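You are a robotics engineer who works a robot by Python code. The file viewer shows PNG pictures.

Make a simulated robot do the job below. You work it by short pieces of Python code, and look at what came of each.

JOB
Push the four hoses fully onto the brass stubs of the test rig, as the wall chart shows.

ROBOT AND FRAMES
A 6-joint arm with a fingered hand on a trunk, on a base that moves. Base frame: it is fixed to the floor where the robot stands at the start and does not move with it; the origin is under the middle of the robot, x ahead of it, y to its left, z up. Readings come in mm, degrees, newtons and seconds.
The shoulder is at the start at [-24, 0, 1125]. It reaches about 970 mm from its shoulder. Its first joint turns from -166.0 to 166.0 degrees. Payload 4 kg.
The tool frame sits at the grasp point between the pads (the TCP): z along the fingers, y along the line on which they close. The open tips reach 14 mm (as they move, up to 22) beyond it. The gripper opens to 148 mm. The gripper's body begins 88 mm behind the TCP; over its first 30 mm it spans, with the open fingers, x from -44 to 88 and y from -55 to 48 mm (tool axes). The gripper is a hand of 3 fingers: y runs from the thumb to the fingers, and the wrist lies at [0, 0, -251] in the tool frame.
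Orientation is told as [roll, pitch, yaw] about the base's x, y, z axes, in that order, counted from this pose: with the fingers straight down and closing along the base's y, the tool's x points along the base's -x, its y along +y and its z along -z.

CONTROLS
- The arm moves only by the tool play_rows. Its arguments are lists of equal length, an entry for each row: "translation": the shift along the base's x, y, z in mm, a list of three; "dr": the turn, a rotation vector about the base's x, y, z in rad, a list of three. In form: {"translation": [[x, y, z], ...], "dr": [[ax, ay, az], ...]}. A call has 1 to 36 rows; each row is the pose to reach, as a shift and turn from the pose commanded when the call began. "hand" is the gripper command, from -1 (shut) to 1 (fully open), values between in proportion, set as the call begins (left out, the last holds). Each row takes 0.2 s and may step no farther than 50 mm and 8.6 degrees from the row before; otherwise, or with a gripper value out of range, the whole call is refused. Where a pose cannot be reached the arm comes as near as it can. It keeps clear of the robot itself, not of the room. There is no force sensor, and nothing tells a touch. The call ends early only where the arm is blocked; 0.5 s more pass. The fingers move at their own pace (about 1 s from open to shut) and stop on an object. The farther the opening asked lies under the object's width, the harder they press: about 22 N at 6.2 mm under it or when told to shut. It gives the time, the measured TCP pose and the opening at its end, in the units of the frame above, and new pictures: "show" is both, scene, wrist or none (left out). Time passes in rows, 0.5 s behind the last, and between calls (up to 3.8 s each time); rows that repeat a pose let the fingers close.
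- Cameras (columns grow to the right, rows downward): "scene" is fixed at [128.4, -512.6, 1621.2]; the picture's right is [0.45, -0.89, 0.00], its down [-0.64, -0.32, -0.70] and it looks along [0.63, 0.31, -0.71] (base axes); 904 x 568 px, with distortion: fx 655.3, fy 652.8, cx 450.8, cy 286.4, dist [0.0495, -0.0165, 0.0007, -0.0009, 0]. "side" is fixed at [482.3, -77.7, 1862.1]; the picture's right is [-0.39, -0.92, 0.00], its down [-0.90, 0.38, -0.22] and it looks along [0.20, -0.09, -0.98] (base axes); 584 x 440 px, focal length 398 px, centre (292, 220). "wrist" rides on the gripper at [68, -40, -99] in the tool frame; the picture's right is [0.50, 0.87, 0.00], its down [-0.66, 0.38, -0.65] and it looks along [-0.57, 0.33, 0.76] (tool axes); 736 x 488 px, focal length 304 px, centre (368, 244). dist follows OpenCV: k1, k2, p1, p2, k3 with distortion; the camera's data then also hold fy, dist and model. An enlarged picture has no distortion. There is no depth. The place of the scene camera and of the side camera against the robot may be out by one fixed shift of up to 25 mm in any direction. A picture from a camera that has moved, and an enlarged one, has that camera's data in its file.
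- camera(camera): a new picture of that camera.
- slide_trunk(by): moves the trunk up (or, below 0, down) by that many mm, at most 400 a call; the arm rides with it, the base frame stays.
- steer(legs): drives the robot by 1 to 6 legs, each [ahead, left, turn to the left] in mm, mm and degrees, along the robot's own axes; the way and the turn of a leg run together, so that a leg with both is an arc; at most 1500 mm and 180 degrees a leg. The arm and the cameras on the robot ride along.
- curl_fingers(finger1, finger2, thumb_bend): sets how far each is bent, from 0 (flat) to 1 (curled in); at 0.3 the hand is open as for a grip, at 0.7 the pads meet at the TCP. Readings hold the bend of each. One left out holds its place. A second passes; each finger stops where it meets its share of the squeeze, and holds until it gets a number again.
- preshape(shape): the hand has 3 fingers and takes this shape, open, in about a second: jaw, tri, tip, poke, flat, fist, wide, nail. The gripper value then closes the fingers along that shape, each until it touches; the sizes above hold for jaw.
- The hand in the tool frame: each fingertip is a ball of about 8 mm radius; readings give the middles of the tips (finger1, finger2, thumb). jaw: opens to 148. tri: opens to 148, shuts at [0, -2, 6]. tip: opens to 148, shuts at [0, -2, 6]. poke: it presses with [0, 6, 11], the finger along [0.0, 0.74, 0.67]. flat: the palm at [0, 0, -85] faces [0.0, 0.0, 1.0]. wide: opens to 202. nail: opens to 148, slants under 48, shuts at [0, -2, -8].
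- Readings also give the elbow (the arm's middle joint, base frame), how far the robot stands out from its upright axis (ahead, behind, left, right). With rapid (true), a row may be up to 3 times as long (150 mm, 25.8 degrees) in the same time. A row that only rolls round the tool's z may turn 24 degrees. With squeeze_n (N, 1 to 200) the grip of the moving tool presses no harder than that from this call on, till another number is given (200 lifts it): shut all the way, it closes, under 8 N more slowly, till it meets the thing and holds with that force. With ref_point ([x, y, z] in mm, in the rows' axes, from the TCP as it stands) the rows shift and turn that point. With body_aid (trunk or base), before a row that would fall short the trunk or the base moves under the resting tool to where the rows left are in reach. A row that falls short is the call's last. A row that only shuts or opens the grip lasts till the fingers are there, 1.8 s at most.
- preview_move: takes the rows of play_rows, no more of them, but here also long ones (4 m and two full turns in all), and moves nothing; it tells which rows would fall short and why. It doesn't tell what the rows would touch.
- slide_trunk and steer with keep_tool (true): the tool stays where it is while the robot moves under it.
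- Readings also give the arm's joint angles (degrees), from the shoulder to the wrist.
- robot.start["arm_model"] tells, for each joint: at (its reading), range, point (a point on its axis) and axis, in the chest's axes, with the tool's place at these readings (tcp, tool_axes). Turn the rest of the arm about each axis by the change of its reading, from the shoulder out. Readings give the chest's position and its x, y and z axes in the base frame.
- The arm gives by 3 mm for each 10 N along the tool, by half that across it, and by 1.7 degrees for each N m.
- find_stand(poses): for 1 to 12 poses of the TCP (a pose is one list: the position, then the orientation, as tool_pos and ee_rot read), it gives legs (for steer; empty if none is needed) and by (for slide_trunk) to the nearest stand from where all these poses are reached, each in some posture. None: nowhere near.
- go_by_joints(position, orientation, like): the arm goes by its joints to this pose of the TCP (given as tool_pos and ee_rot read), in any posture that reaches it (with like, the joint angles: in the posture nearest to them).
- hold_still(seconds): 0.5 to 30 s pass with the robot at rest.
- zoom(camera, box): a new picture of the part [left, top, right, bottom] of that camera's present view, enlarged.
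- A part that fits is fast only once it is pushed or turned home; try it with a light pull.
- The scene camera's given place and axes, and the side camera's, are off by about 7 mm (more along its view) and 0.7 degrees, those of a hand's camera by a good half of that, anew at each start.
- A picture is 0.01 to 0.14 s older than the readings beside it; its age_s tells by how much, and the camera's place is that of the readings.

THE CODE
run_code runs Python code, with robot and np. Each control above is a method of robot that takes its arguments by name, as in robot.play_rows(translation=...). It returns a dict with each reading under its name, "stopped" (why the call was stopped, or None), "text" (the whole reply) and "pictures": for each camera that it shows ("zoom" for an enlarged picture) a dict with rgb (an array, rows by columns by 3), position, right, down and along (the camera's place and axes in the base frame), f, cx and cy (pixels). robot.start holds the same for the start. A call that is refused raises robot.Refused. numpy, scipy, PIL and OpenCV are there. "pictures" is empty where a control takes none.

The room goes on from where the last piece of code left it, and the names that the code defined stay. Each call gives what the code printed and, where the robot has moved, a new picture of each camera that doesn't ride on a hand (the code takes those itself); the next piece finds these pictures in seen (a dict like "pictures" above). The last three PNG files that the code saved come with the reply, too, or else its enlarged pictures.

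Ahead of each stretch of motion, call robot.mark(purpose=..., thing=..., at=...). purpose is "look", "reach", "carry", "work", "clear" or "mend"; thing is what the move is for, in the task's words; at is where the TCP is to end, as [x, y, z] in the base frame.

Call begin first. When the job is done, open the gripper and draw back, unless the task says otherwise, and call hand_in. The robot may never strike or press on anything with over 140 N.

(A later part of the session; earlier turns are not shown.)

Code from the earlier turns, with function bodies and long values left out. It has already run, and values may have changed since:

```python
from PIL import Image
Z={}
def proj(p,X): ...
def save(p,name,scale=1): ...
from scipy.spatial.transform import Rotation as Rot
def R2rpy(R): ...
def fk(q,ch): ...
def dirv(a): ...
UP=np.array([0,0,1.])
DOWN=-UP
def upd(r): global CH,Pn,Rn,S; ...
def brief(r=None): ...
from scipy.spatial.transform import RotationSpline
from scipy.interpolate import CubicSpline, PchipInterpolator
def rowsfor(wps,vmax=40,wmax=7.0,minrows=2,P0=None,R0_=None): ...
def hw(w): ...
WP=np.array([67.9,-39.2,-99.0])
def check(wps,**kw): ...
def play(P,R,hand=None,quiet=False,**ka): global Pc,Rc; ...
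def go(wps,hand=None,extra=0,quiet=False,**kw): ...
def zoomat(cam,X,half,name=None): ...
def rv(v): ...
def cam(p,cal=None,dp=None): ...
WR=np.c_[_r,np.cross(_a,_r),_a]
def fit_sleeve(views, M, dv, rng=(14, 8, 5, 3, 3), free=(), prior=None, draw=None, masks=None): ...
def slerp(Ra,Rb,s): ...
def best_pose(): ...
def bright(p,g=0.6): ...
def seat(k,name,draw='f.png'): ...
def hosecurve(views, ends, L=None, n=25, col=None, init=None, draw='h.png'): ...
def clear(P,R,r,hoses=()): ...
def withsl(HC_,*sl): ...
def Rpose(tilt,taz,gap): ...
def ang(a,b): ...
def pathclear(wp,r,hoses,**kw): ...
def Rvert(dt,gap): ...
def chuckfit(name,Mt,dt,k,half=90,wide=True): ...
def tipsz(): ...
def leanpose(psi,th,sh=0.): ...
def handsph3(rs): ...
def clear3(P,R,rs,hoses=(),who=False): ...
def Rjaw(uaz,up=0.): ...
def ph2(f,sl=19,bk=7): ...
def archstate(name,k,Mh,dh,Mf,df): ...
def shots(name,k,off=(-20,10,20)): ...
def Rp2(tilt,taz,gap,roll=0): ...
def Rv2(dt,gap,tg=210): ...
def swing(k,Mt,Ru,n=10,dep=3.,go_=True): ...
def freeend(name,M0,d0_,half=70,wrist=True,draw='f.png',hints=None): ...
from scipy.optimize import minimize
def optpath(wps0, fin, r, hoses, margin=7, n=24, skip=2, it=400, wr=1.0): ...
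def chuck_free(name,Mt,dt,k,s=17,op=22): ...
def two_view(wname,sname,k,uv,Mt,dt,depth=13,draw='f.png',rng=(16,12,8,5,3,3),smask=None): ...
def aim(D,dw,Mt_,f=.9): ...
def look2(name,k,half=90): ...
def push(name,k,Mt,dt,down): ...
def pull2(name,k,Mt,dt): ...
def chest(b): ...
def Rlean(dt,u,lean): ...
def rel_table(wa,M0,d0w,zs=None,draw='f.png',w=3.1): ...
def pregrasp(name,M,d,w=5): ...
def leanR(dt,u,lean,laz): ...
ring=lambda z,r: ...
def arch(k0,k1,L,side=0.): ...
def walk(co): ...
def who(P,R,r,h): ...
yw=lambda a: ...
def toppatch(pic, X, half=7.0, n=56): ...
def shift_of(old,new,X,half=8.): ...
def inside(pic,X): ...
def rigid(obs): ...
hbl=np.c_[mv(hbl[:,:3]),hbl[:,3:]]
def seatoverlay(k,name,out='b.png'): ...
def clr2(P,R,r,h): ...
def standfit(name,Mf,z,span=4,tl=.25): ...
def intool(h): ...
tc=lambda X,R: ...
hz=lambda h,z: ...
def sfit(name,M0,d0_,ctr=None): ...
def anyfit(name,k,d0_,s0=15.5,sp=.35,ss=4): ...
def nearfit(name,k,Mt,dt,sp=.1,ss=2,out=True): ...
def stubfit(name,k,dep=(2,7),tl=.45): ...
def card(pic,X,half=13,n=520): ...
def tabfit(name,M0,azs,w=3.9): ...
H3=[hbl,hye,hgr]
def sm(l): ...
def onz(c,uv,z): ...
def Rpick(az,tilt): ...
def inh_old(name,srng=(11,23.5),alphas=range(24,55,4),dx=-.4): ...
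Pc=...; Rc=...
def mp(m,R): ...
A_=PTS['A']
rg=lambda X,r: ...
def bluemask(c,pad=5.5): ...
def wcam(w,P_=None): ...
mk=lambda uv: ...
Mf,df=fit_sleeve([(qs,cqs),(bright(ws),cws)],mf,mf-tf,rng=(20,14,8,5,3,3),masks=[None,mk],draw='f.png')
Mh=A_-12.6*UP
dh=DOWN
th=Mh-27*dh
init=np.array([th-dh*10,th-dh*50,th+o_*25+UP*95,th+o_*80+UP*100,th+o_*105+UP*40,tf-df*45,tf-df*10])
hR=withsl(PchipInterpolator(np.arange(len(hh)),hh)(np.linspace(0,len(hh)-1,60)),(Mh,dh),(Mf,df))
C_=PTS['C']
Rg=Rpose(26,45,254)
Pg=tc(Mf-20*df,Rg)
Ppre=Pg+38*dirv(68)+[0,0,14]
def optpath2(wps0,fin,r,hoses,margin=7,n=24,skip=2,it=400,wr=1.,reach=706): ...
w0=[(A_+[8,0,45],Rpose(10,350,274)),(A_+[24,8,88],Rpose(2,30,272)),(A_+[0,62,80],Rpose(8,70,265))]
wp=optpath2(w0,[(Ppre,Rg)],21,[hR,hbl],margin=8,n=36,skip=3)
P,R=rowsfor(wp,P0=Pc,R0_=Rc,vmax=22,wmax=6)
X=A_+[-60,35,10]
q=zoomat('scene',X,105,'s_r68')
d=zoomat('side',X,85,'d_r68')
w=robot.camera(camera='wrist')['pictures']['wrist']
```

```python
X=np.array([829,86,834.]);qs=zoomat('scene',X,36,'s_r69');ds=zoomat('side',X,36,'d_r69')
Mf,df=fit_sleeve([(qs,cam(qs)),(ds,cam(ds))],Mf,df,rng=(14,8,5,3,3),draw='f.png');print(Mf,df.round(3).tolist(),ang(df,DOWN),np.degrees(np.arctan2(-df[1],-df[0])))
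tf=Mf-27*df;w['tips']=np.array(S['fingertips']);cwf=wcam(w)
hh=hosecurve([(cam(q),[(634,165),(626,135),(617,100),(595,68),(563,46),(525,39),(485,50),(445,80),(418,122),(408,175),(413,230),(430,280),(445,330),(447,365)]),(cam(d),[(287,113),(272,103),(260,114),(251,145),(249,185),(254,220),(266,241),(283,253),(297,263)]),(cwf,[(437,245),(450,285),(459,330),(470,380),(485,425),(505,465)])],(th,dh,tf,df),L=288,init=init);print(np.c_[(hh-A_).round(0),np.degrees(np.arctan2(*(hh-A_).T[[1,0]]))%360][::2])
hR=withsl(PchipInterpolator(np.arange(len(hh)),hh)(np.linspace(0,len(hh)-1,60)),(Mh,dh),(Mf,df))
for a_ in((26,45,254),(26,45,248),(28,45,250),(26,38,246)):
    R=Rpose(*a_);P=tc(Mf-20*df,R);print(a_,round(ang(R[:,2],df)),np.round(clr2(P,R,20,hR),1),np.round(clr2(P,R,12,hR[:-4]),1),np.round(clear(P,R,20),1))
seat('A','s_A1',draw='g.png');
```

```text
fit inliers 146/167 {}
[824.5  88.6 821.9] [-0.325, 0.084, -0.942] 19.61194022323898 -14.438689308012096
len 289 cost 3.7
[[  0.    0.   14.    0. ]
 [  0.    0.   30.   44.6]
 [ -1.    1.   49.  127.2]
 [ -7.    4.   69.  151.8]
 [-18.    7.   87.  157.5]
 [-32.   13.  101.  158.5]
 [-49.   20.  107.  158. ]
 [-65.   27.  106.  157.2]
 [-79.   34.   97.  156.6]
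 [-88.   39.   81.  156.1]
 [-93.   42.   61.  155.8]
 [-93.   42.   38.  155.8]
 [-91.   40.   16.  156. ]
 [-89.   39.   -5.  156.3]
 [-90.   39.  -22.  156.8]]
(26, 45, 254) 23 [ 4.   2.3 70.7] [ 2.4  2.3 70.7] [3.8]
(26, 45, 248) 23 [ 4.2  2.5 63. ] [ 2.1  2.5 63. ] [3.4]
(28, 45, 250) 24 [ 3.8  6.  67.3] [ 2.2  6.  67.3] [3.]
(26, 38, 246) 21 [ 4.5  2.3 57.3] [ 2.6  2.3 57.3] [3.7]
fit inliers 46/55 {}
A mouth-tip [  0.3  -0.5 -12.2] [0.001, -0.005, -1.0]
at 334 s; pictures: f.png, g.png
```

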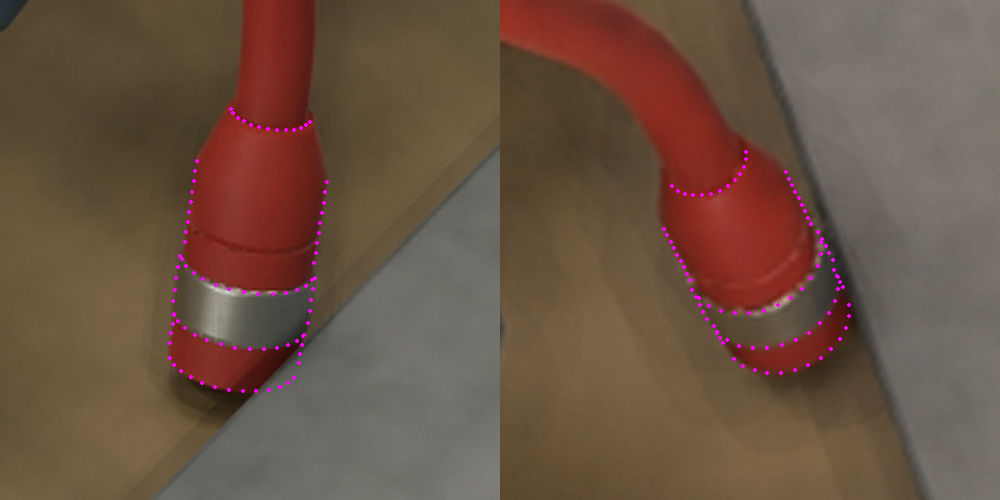

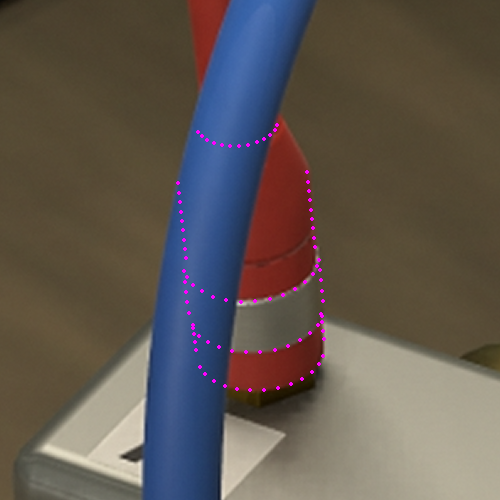

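```python
Rg=Rpose(27.5,43,250);Mf=np.array([824.2,88.4,822.3]);Pg=tc(Mf-20*df,Rg);print(Pg)
wp=optpath2([(Pg+16*dirv(65)+[0,0,12],Rg)],[(Pg,Rg)],20,[hR],margin=6,n=16,skip=1)
print([((w_[0]-Pg).round(0).tolist(),R2rpy(w_[1]).round(0).tolist()) for w_ in wp]);pathclear(wp,20,[hR],vmax=4,wmax=2)
P,R=rowsfor(wp,P0=Pc,R0_=Rc,vmax=4,wmax=2);cm=min(clear(p,r_,20,[hR])[1] for p,r_ in zip(P,R))
if cm>2.5:
    go(wp,vmax=9,wmax=3,extra=1)
    Mt,dt=sfit('r70',Mf,df)
```

```text
[832.7  88.6 846.5]
shoulder [ 284.1   33.4 1127.8] 662.8809298608016
cost 35.45896620566346 12.519838947298151
[([8.0, 9.0, 13.0], [24.0, -13.0, 160.0]), ([0.0, 0.0, 0.0], [24.0, -13.0, 160.0])]
[[19 19 18 18 18 17 17 16 14 11  8  5  4]
 [19 16 13 10  7  6  5  5  5  5  5  4  4]]
t 335.3 stop None pos [832.2, 87.5, 847.2] rot [24.3, -13.4, 160.1] w 24.3 bend [0.64, 0.63, 0.63] 
 tips [[17.1, 10.7, 5.9], [-18.3, 9.7, 6.3], [0.5, -20.3, 6.3]] q [-30.8, 57.9, 0.0, 64.7, -18.0, 76.1, 127.7] base [305.6, 24.8, -19.2]
 meas-cmd [-0.5 -1.1  0.7] [0.  0.1 0.1] fk-cmd [-0.9 -0.8 -0.8]
Traceback (most recent call last):
  File "code314", line 7, in <module>
    Mt,dt=sfit('r70',Mf,df)
          ~~~~^^^^^^^^^^^^^
  File "code223", line 4, in sfit
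    a=zoomat('scene',M0+[0,0,25],55,'s_'+name+'f');b=zoomat('side',M0+[0,0,25],55,'d_'+name+'f');w=zoomat('wrist',Pn+Rn@[0,0,18],90,'w'+name)
                                                                                                   ~~~~~~^^^^^^^^^^^^^^^^^^^^^^^^^^^^^^^^^^^^
  File "code13", line 28, in zoomat
    q=_z(cam,X,half,name);q['Pc']=Pc.copy();q['Rc']=Rc.copy();q['t']=S['time'];return q
  File "code11", line 3, in zoomat
    p={'scene':sc,'side':sd}.get(cam) or wcam()
                                         ~~~~^^
TypeError: wcam() missing 1 required positional argument: 'w'
at 335 s; pictures: scene, side, 854_zoom.png, 855_zoom.png
```

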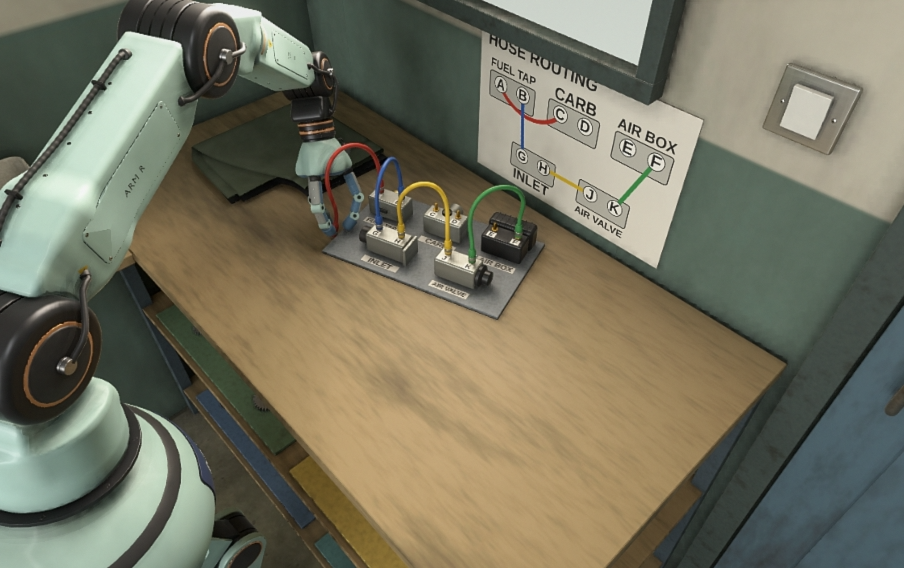

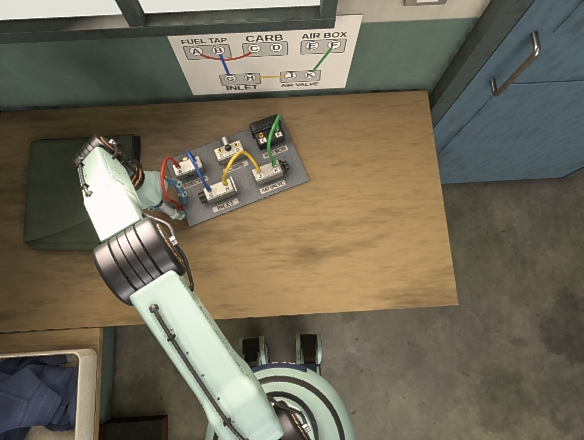

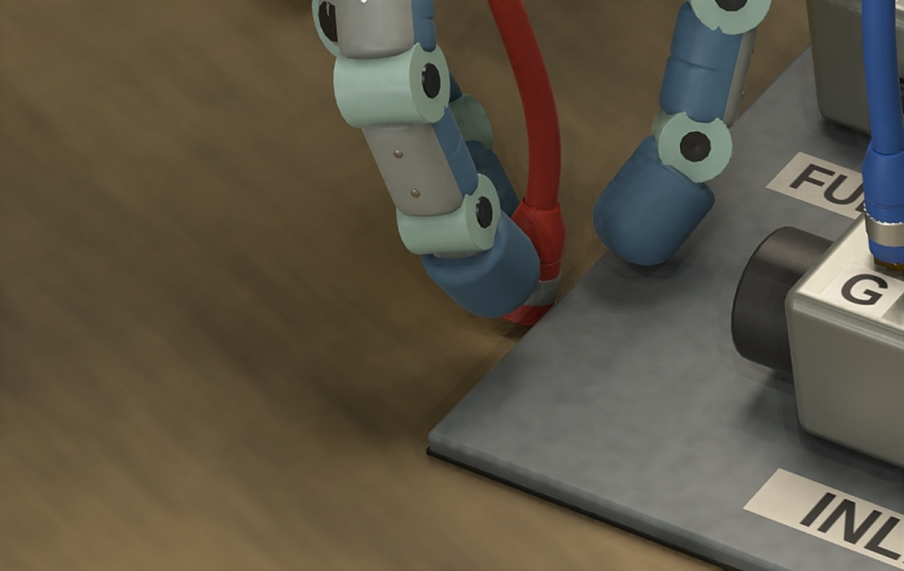

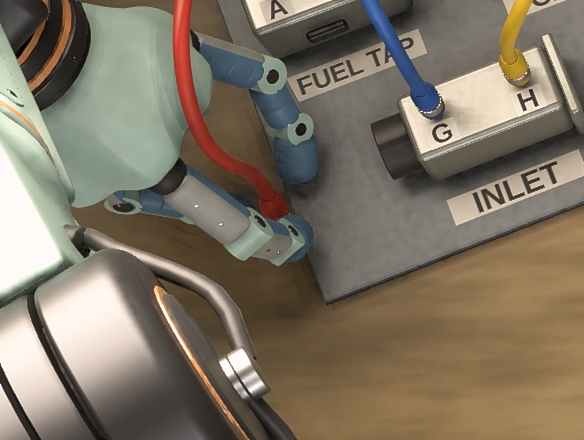

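```python
wcam_w=wcam
def wcam(w=None,P_=None):
    if w is not None: return wcam_w(w,P_)
    M=Rn@WR;return dict(position=Pn+Rn@WP,right=M[:,0],down=M[:,1],along=M[:,2],f=304.,cx=368.,cy=244.,rgb=np.zeros((488,736,3),np.uint8))
Mt,dt=sfit('r70',Mf,df)
```

```text
scores [897, 896, 894, 890, 755]
fit inliers 62/70 {}
tool [-2.7 -7.8 23.2] [-0.131, -0.352, 0.927] alpha 22.1 world [823.4  88.2 823.3] [-0.356, 0.065, -0.932] at tips [-0.3 -1.3  6. ] s 18.6
at 335 s; pictures: f.png, b.png, a.png
```

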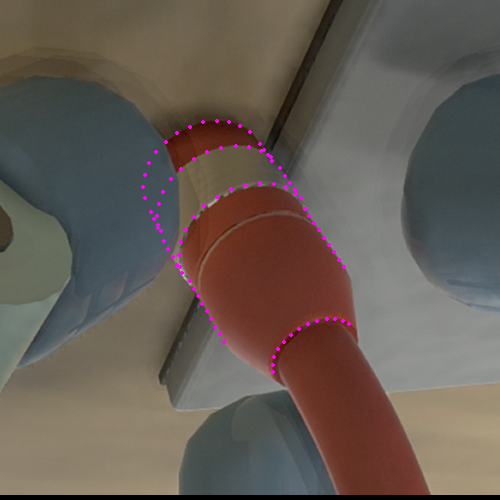

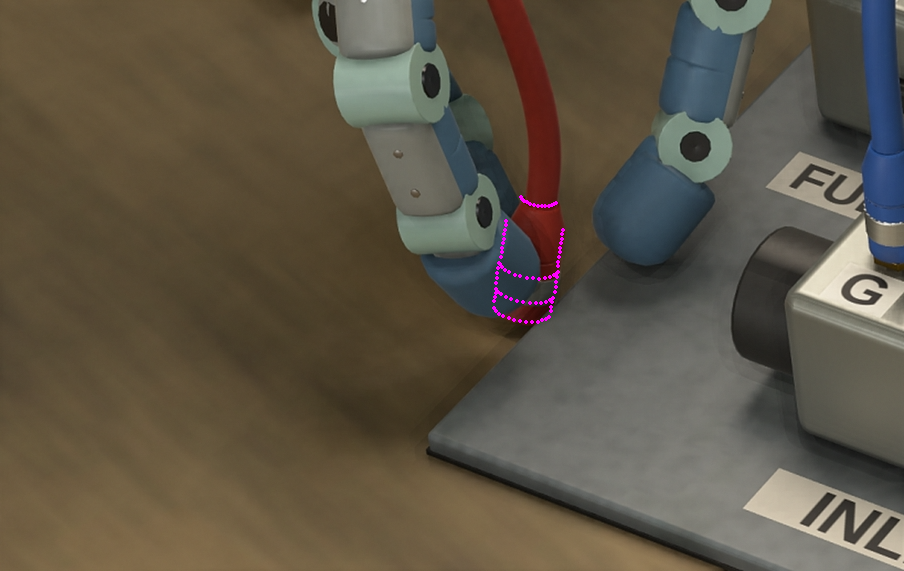

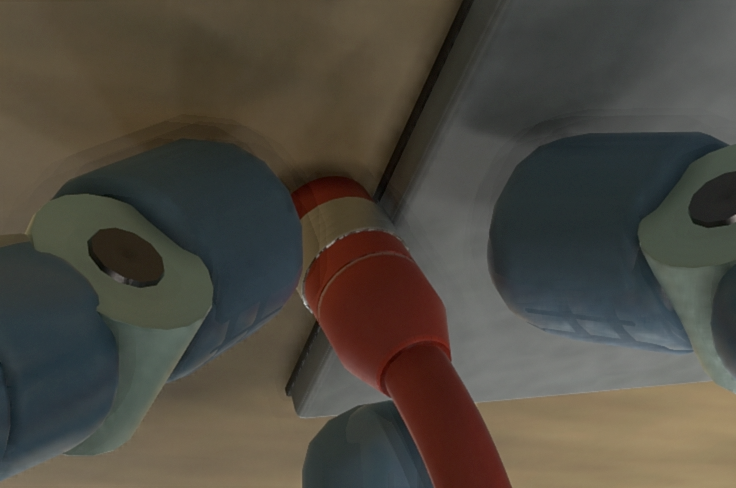

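```python
p=Pc+Rn@([-.3,-1.5,0]-1.0*dt)
play([p,p,p],[Rc]*3,hand=-1,squeeze_n=14);print(sm(S),S['fingertips'])
Mt,dt=chuckfit('r71',Mt,dt,'A')
q=zoomat('scene',Pn+[0,0,50],85,'s_r71');save(q,'b.png')
```

```text
t 336.3 stop None pos [831.6, 88.7, 845.8] rot [24.3, -13.4, 160.1] w 9.8 bend [0.67, 0.68, 0.67] 
 tips [[10.8, 6.0, 6.6], [-9.7, 4.9, 6.0], [-0.3, -13.3, 5.8]] q [-30.9, 57.9, 0.0, 64.4, -18.0, 76.3, 127.7] base [305.6, 24.8, -19.2]
 meas-cmd [-1.5 -1.3 -1.1] [0.  0.1 0.1] fk-cmd [-0.  -1.   0.2]
 336.3 z 845.8 w  9.8 b[0.67, 0.68, 0.67] r[12.4, 10.9, 13.3] half 10.2 y 5.5 [[10.8, 6.0, 6.6], [-9.7, 4.9, 6.0], [-0.3, -13.3, 5.8]]
scores [527, 513, 512, 503, 484]
fit inliers 42/47 {}
M [-2.7 -6.3 24.3] d [-0.15, -0.309, 0.939] world dir [-0.387, 0.029, -0.922] s 19.3 mouth-stub [-102.7   40.2  -58.2]
at 336 s; pictures: scene, side, f.png, a.png, b.png
```

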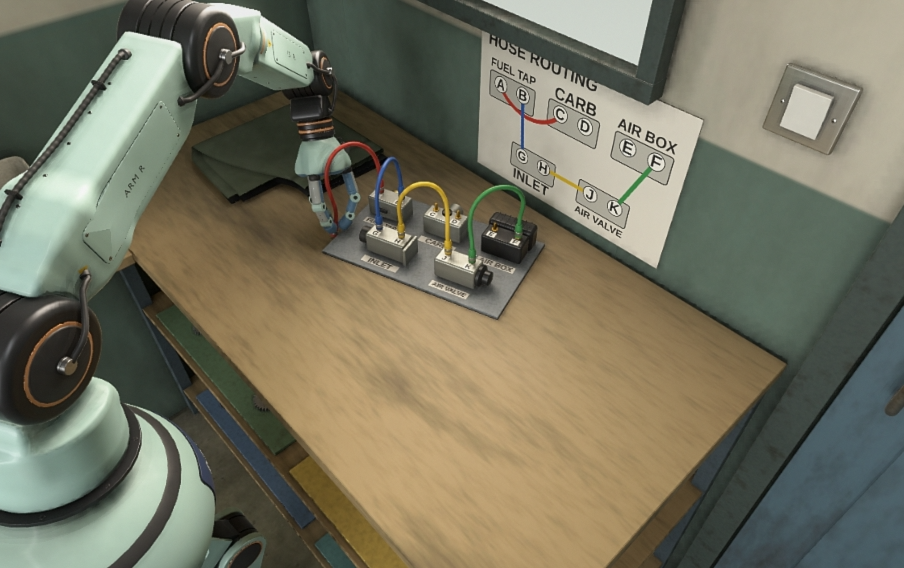

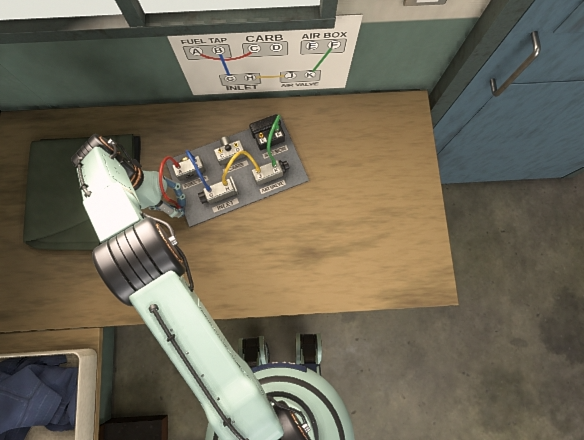

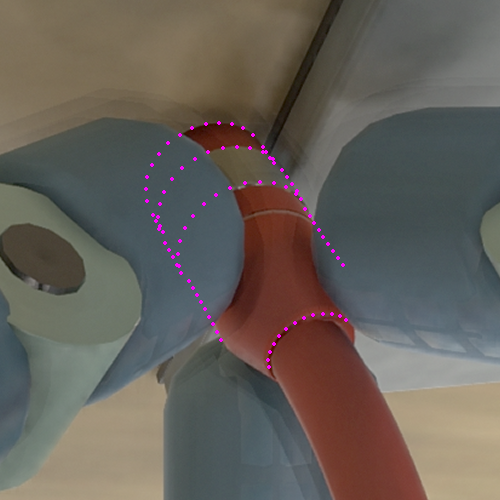

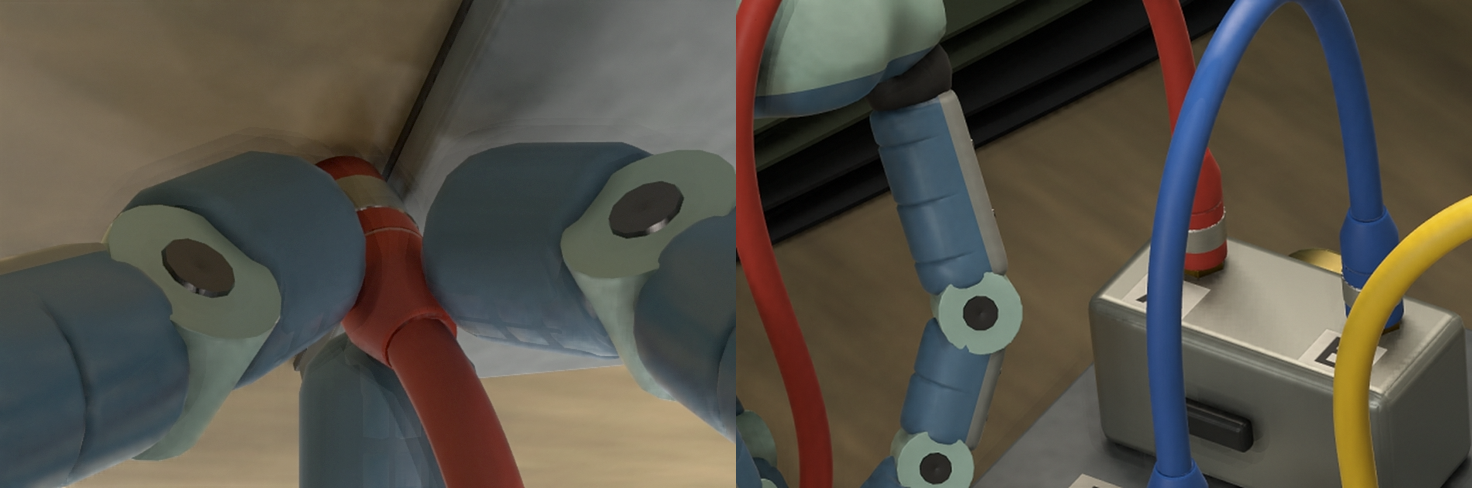

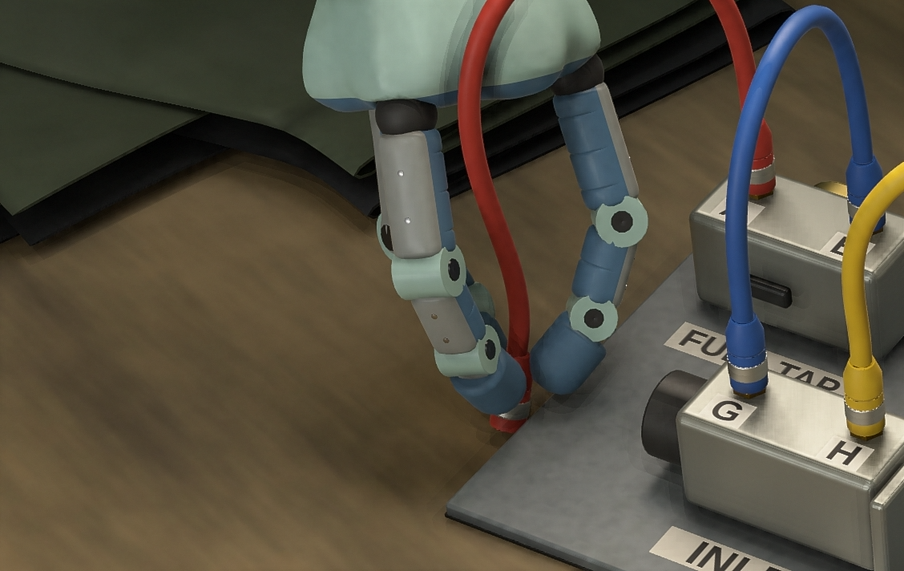

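```python
brief();print(Pc,Mt,dt)
def Rl(g,lean=0): return rv(np.cross(UP,dirv(g))*np.radians(lean))@Rvert(dt,g)
RC=Rl(92)
wp=[mp((821,90,858),slerp(Rc,Rl(300,10),.8)),mp((820,78,920),Rl(335,10)),mp((836,38,980),Rl(8,12)),mp((878,-22,988),Rl(52,12)),mp((916,-60,950),Rl(85,6)),mp(C_+[0,1,25],RC),mp(C_+[0,0,13],RC)]
o=check(wp,vmax=22,wmax=7);pathclear(wp,12,H3,vmax=22,wmax=7);print(o[::3].round(0))
P,R=rowsfor(wp,P0=Pc,R0_=Rc,vmax=22,wmax=7);Mm=P+R@Mt
print('mouth to blue',[int(np.linalg.norm(hbl[:,:3]-m,axis=1).min()) for m in Mm])
print('gap minus bearing to A',[int((np.degrees(np.arctan2(r_[1,1],r_[0,1])-np.arctan2(*(A_-m)[[1,0]]))+180)%360-180) for m,r_ in zip(Mm,R)])
```

```text
t 336.3 stop None pos [831.6, 88.7, 845.8] rot [24.3, -13.4, 160.1] w 9.8 bend [0.67, 0.68, 0.67] 
 tips [[10.8, 6.0, 6.6], [-9.7, 4.9, 6.0], [-0.3, -13.3, 5.8]] q [-30.9, 57.9, 0.0, 64.4, -18.0, 76.3, 127.7] base [305.6, 24.8, -19.2]
[833.1  90.  846.9] [-2.7 -6.3 24.3] [-0.1 -0.3  0.9]
rows 33 min [ -31.4   24.1   36.4  -23.3   26.1 -110.2    0. ] max [ -4.5  62.8 107.1  13.8  88.3 126.5   0.1] end [  -4.5   62.8   36.6   13.8   87.4 -110.2    0. ] maxstep [ 1.5  5.2  7.   5.1  7.4 12.7  0.1]
[[  9  11  16  22  28  34  41  42  45  49  54  61  69  78  86  95 104 111 113 113 114 115 117 117 103  88  74  59  44  29  15  12  12]
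 [ 69  72  73  74  75  70  66  61  55  51  47  42  40  39  40  40  42  43  39  36  33  31  32  35  36  36  37  39  42  44  46  49  50]
 [108 109 111 113 113 109 104  99  93  87  82  78  76  75  75  77  80  81  79  77  67  59  52  47  45  43  43  46  50  51  44  40  35]
 [241 242 244 246 243 239 234 229 223 218 213 209 205 202 198 193 189 184 180 177 174 165 152 139 127 115 104  94  88  76  47  36  32]]
[[ -31.   57.   67.  -18.   74.  127.    0.]
 [ -31.   46.   85.  -22.   54.  116.    0.]
 [ -29.   36.  100.  -23.   36.  100.    0.]
 [ -26.   30.  106.  -15.   27.   71.    0.]
 [ -23.   26.  107.   -0.   28.   34.    0.]
 [ -19.   24.  101.    8.   39.    2.    0.]
 [ -15.   26.   91.   11.   52.  -23.    0.]
 [ -12.   32.   81.   10.   62.  -45.    0.]
 [ -10.   38.   69.    9.   72.  -67.    0.]
 [  -8.   47.   55.    8.   79.  -90.    0.]
 [  -5.   60.   38.   13.   88. -109.    0.]]
mouth to blue [117, 116, 114, 111, 109, 106, 104, 101, 98, 95, 92, 90, 86, 83, 78, 69, 62, 57, 49, 41, 34, 29, 29, 31, 35, 41, 48, 54, 61, 65, 69, 70, 71]
gap minus bearing to A [-80, -76, -71, -66, -61, -55, -49, -43, -37, -31, -25, -19, -13, -8, -3, 0, 0, 1, 2, 2, 1, 0, -1, -3, -3, -3, -3, -2, 0, 1, 2, 2, 2]
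at 336 s; pictures: none, as the robot has not moved
```

```python
robot.mark(purpose='carry',thing='red hose, second end to stub C',at=(C_-12.6*UP-RC@Mt).round(0).tolist())
go(wp[:3],vmax=22,wmax=7);print(sm(S))
q=zoomat('scene',np.array([875,40,965.]),115,'s_r72');save(q,'a.png')
Mt,dt=nearfit('r72n','C',Mt,dt);save(q,'a.png')
```

```text
t 340.6 stop None pos [839.3, 36.1, 1005.7] rot [6.0, 9.0, -81.2] w 9.8 bend [0.68, 0.69, 0.67] 
 tips [[10.4, 4.4, 4.8], [-8.5, 5.5, 4.6], [0.4, -12.0, 4.2]] q [-15.4, 25.5, 0.0, 93.1, 10.5, 50.7, -18.5] base [305.6, 24.8, -19.2]
 meas-cmd [-0.6 -1.3  0.8] [-0.   0.1 -0.1] fk-cmd [-0.2 -0.4 -0.2]
 340.6 z1005.7 w  9.8 b[0.68, 0.69, 0.67] r[11.3, 10.1, 12.0] half 9.4 y 5.0
scores [392, 391, 390, 361, 337]
fit inliers 65/68 {}
tool [-3.7 -4.9 26. ] [-0.149, -0.269, 0.952] alpha 17.9 mouth-stub [-87.9 103.9  97.5] [-0.167, -0.02, -0.986] s 21.0 [-0.6  0.8  6. ]
at 341 s; pictures: scene, side, f.png, b.png, a.png
```

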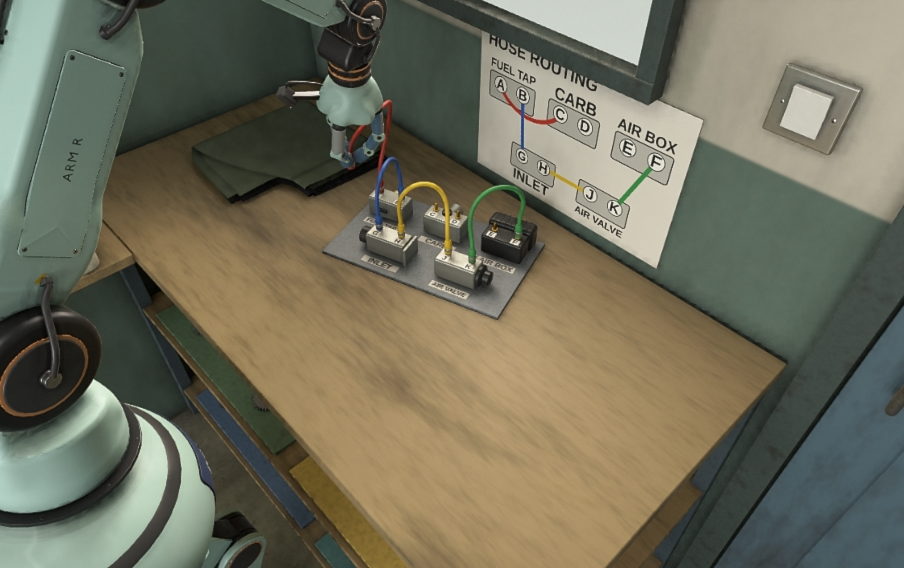

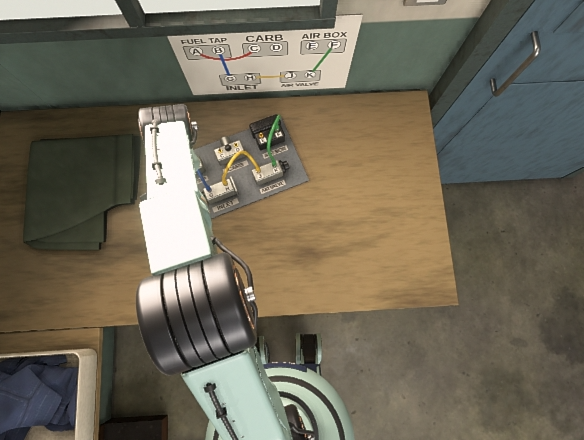

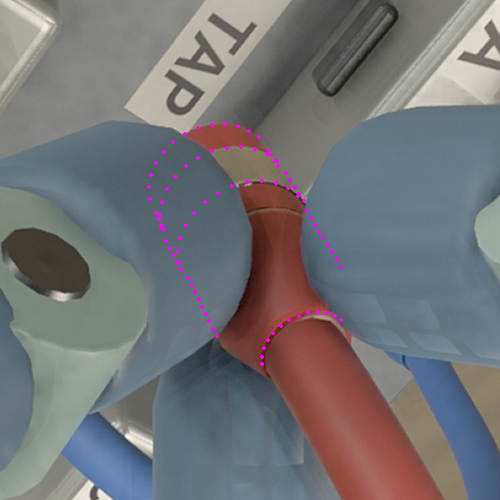

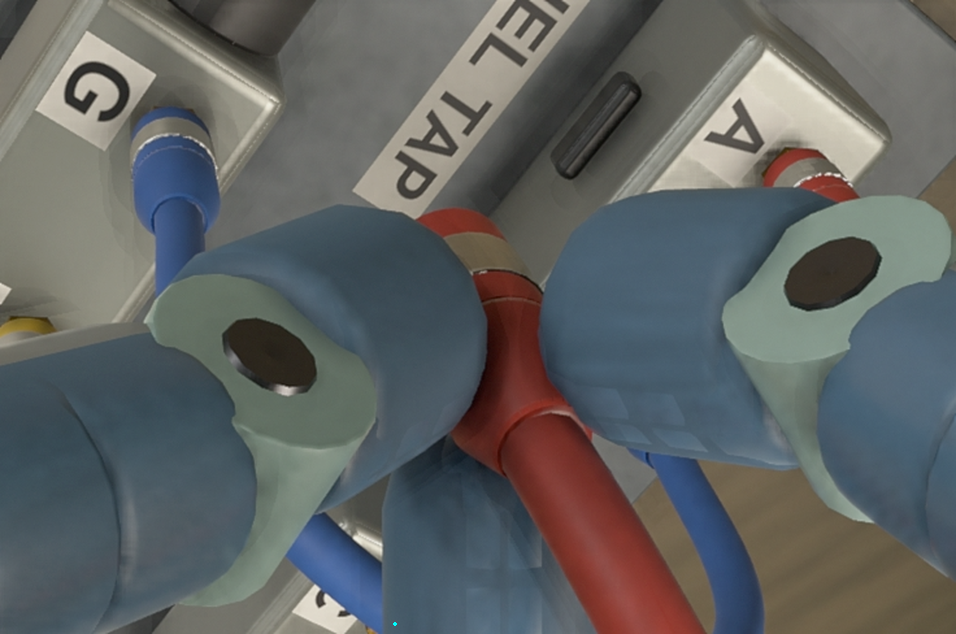

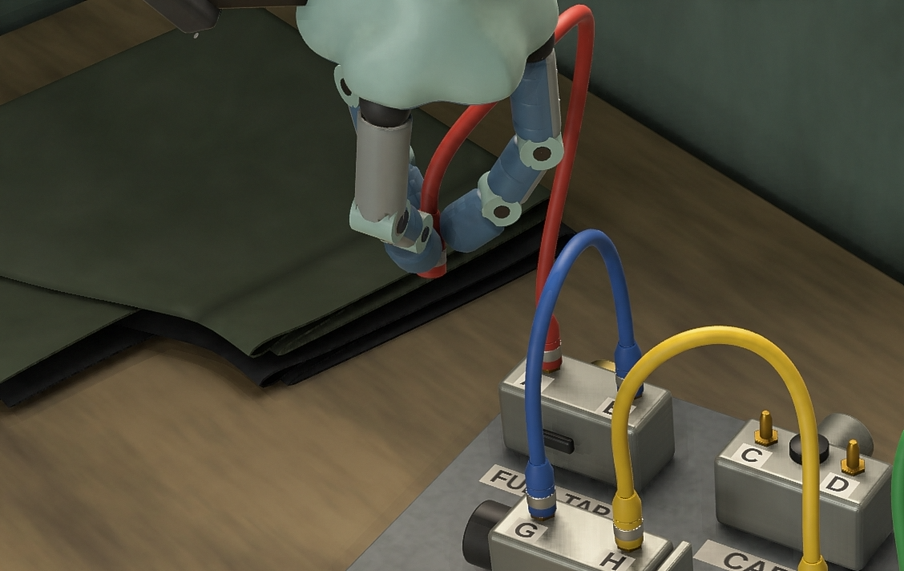

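```python
RC=Rl(92)
wp=[mp((878,-22,986),Rl(52,10)),mp((916,-60,950),Rl(85,5)),mp(C_+[0,1,26],RC),mp(C_+[0,0,13],RC)]
o=check(wp,vmax=22,wmax=7);pathclear(wp,12,H3,vmax=22,wmax=7)
if o[:,6].max()<1:
    go(wp,vmax=22,wmax=7,extra=1);print(sm(S),S['fingertips'])
    Mt,dt=nearfit('r73','C',Mt,dt)
```

```text
rows 15 min [ -15.    26.    39.     6.9   51.8 -109.3    0. ] max [ -5.2  61.2  92.   11.7  86.6 -21.5   0.1] end [  -5.2   61.2   39.3   11.7   85.3 -109.3    0. ] maxstep [1.1 4.9 5.6 1.9 3.4 8.  0.1]
[[113 114 114 115 116 118 108  93  78  63  48  33  20  17  17]
 [ 40  37  35  32  32  34  36  36  37  39  43  45  46  48  49]
 [ 79  78  71  62  54  48  44  42  42  44  48  51  44  41  36]
 [181 178 174 170 156 143 130 118 106  95  88  82  53  41  37]]
t 344.0 stop None pos [927.6, -69.3, 922.6] rot [15.5, 8.7, 4.1] w 9.8 bend [0.68, 0.69, 0.67] 
 tips [[10.4, 4.4, 4.8], [-9.0, 4.8, 5.1], [-0.3, -10.7, 4.2]] q [-5.4, 61.7, 0.0, 37.9, 11.5, 85.9, -108.7] base [305.6, 24.8, -19.2]
 meas-cmd [2.  0.3 1.9] [-0.3  0.1 -0.3] fk-cmd [2.9 0.5 1.2]
 344.0 z 922.6 w  9.8 b[0.68, 0.69, 0.67] r[11.3, 10.2, 10.7] half 9.7 y 4.6 [[10.4, 4.4, 4.8], [-9.0, 4.8, 5.1], [-0.3, -10.7, 4.2]]
scores [400, 390, 389, 380, 332]
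fit inliers 71/72 {}
tool [-2.4 -5.4 23. ] [-0.177, -0.239, 0.955] alpha 17.3 mouth-stub [ 1.6 -1.  17.4] [0.024, 0.027, -0.999] s 17.8 [ 0.7 -1.1  6. ]
at 344 s; pictures: scene, side, f.png, a.png, b.png
```

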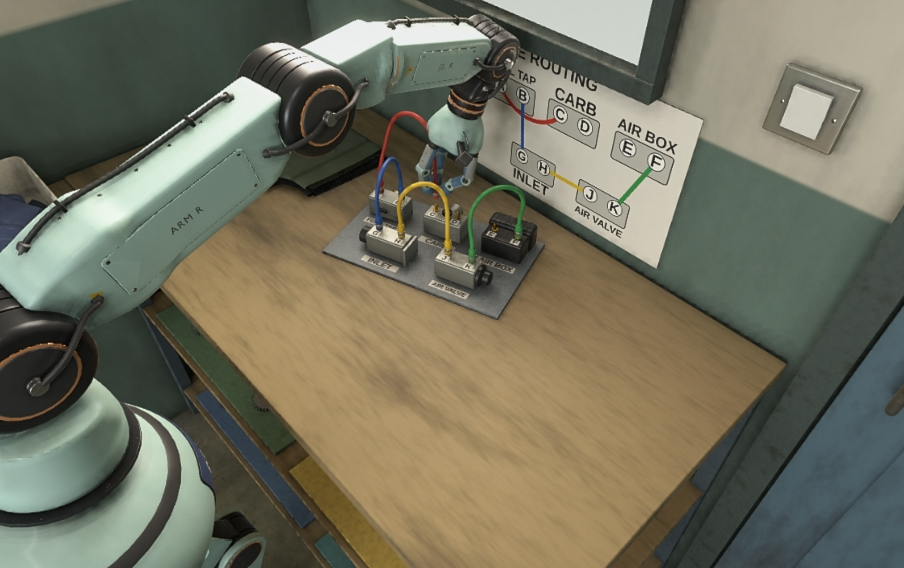

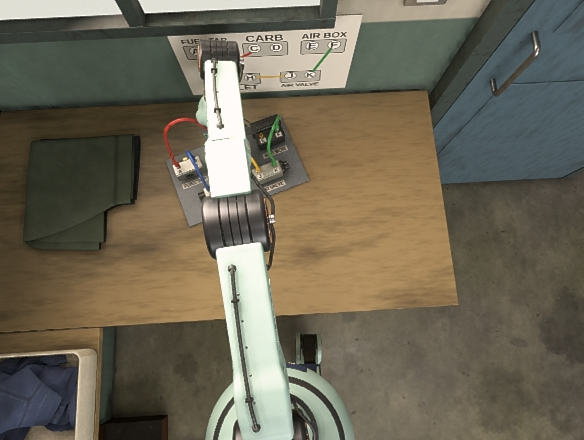

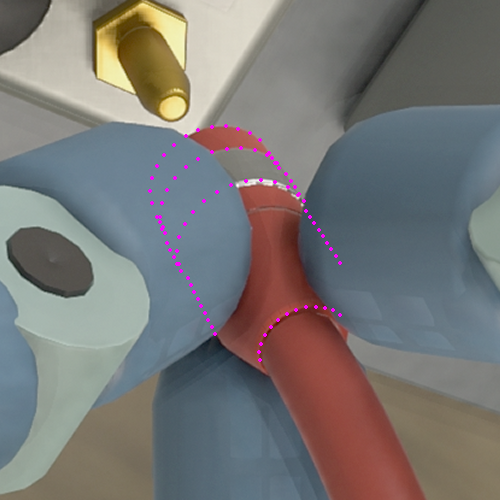

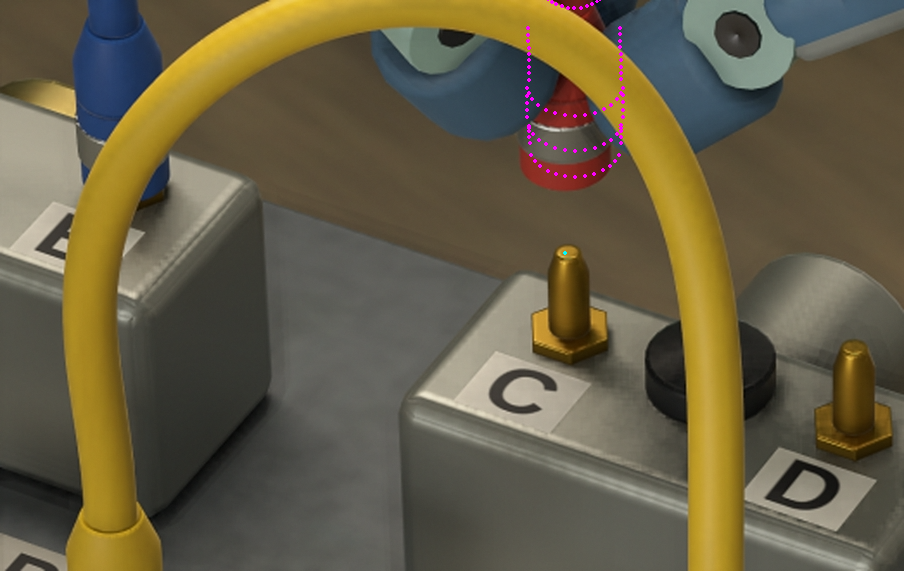

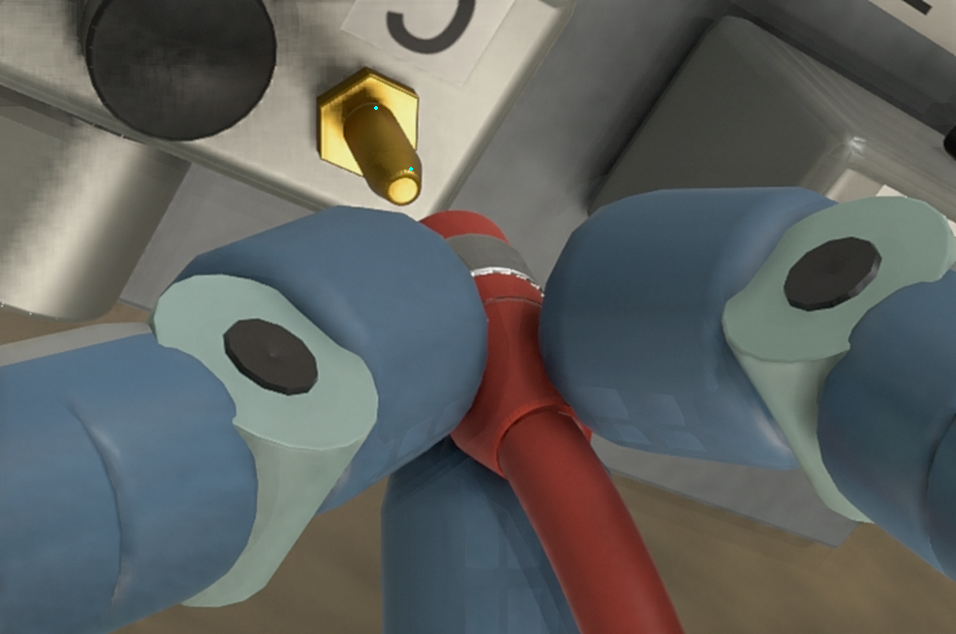

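```python
D,dw,Mt2,dt2=two_view('wr73','s_r73','C',(403/1.3,189/1.3),Mt+[-1,.4,2],dt,depth=0,rng=(14,10,8,5,3,3))
ca=cam(Z['s_r73']);print(proj(ca,C_))
```

```text
pose fix [-2.   0.  -0.7]
fit inliers 74/82 {}
mouth-stub [-0.1 -0.4 15.9] [0.017, 0.027, -0.999] tool [-2.8 -5.  23.9] [-0.169, -0.238, 0.956]
[564.9 252.8]
at 344 s; pictures: f.png
```

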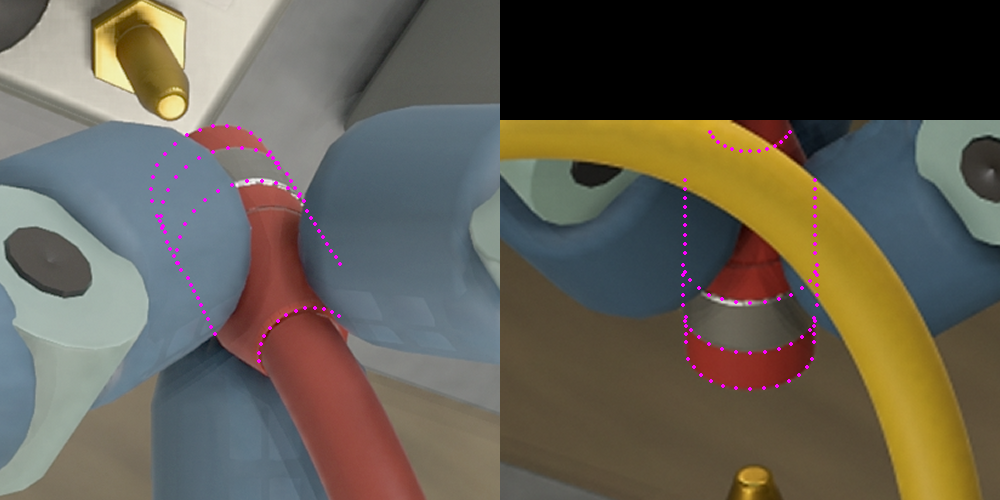

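```python
Mt,dt=Mt2,dt2
robot.mark(purpose='work',thing='red hose onto stub C',at=(C_-12.6*UP-Rc@Mt).round(0).tolist())
p=Pc.copy();sv=np.array([.3,.1,0])
play([p+sv-UP*h for h in(4,9,13.5,17,19.7,19.7)],[Rc]*6);print(sm(S),best_pose()-Pc)
w=zoomat('wrist',Pn+Rn@[0,0,14],90,'wr74');a=zoomat('scene',C_+[0,0,6],35,'s_r74');save(bright(w,.8),'a.png');save(a,'b.png')
```

```text
t 345.3 stop None pos [926.3, -70.5, 901.6] rot [15.5, 8.6, 4.0] w 9.8 bend [0.68, 0.69, 0.67] 
 tips [[10.4, 4.4, 4.8], [-8.5, 5.3, 4.7], [-0.3, -10.7, 4.2]] q [-5.3, 62.9, 0.0, 38.7, 11.6, 83.9, -109.1] base [305.6, 24.8, -19.2]
 meas-cmd [ 0.4 -1.   0.6] [-0.3  0.  -0.4] fk-cmd [ 2.1 -0.1  1.7]
 345.3 z 901.6 w  9.8 b[0.68, 0.69, 0.67] r[11.3, 10.0, 10.7] half 9.4 y 4.8 [ 1.2 -0.6  1.2]
at 345 s; pictures: scene, side, a.png, b.png
```

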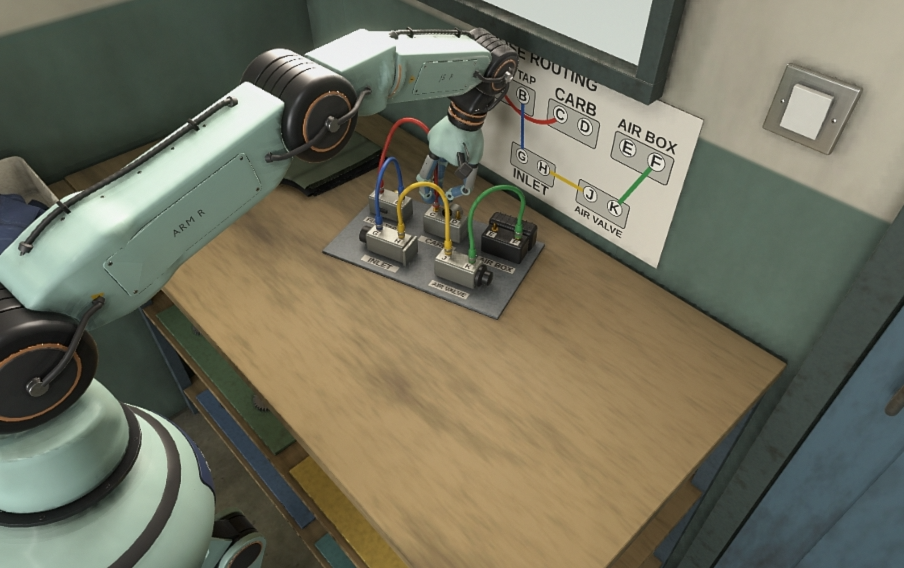

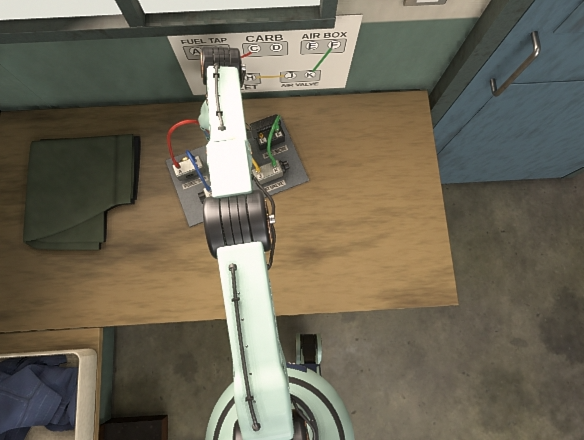

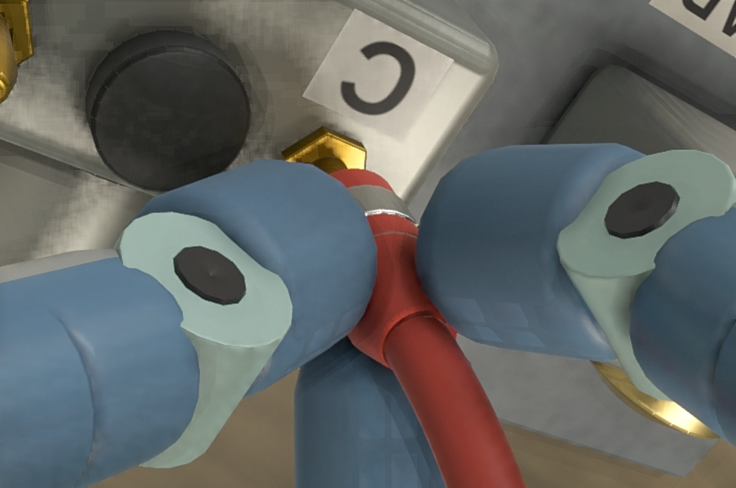

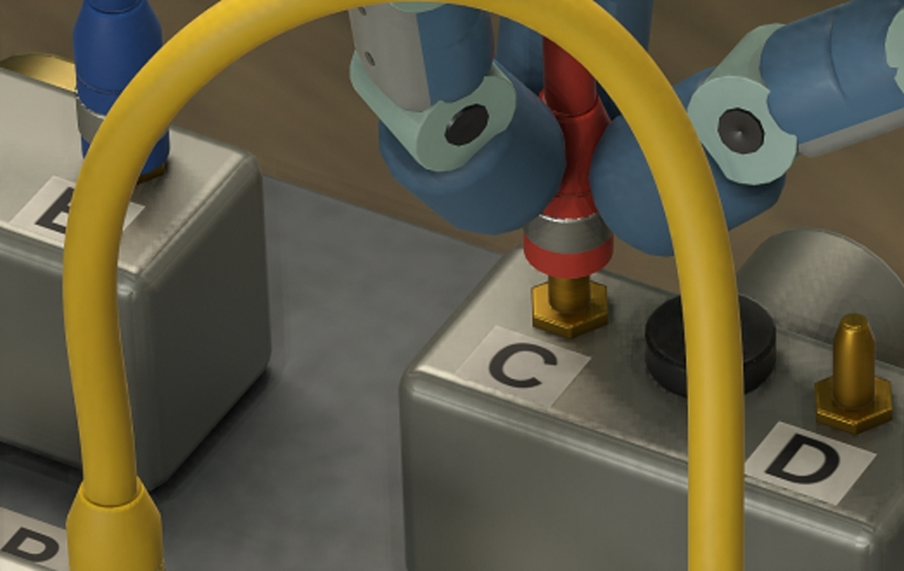

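```python
p=Pc.copy();play([p-UP*h for h in(1.5,4,6.6,9.2,11,11)],[Rc]*6,squeeze_n=200);print(sm(S),S['fingertips'],best_pose()-Pc)
w=zoomat('wrist',Pn+Rn@[0,0,14],90,'wr75');save(bright(w,.8),'a.png');seatoverlay('C','s_r75')
```

```text
t 346.7 stop None pos [926.0, -70.8, 896.4] rot [15.7, 8.2, 4.5] w 10.3 bend [0.68, 0.69, 0.67] 
 tips [[9.4, 6.3, 5.3], [-8.5, 5.3, 4.7], [-0.7, -9.9, 3.8]] q [-5.2, 63.1, 0.0, 39.3, 11.7, 83.1, -109.9] base [305.6, 24.8, -19.2]
 meas-cmd [ 0.1 -1.3  6.4] [-0.1 -0.4  0.1] fk-cmd [ 0.6 -1.2  8. ]
 346.7 z 896.4 w 10.3 b[0.68, 0.69, 0.67] r[11.3, 10.0, 9.9] half 8.9 y 5.8 [[9.4, 6.3, 5.3], [-8.5, 5.3, 4.7], [-0.7, -9.9, 3.8]] [ 0.4 -1.2  7.2]
at 347 s; pictures: scene, side, a.png, b.png
```

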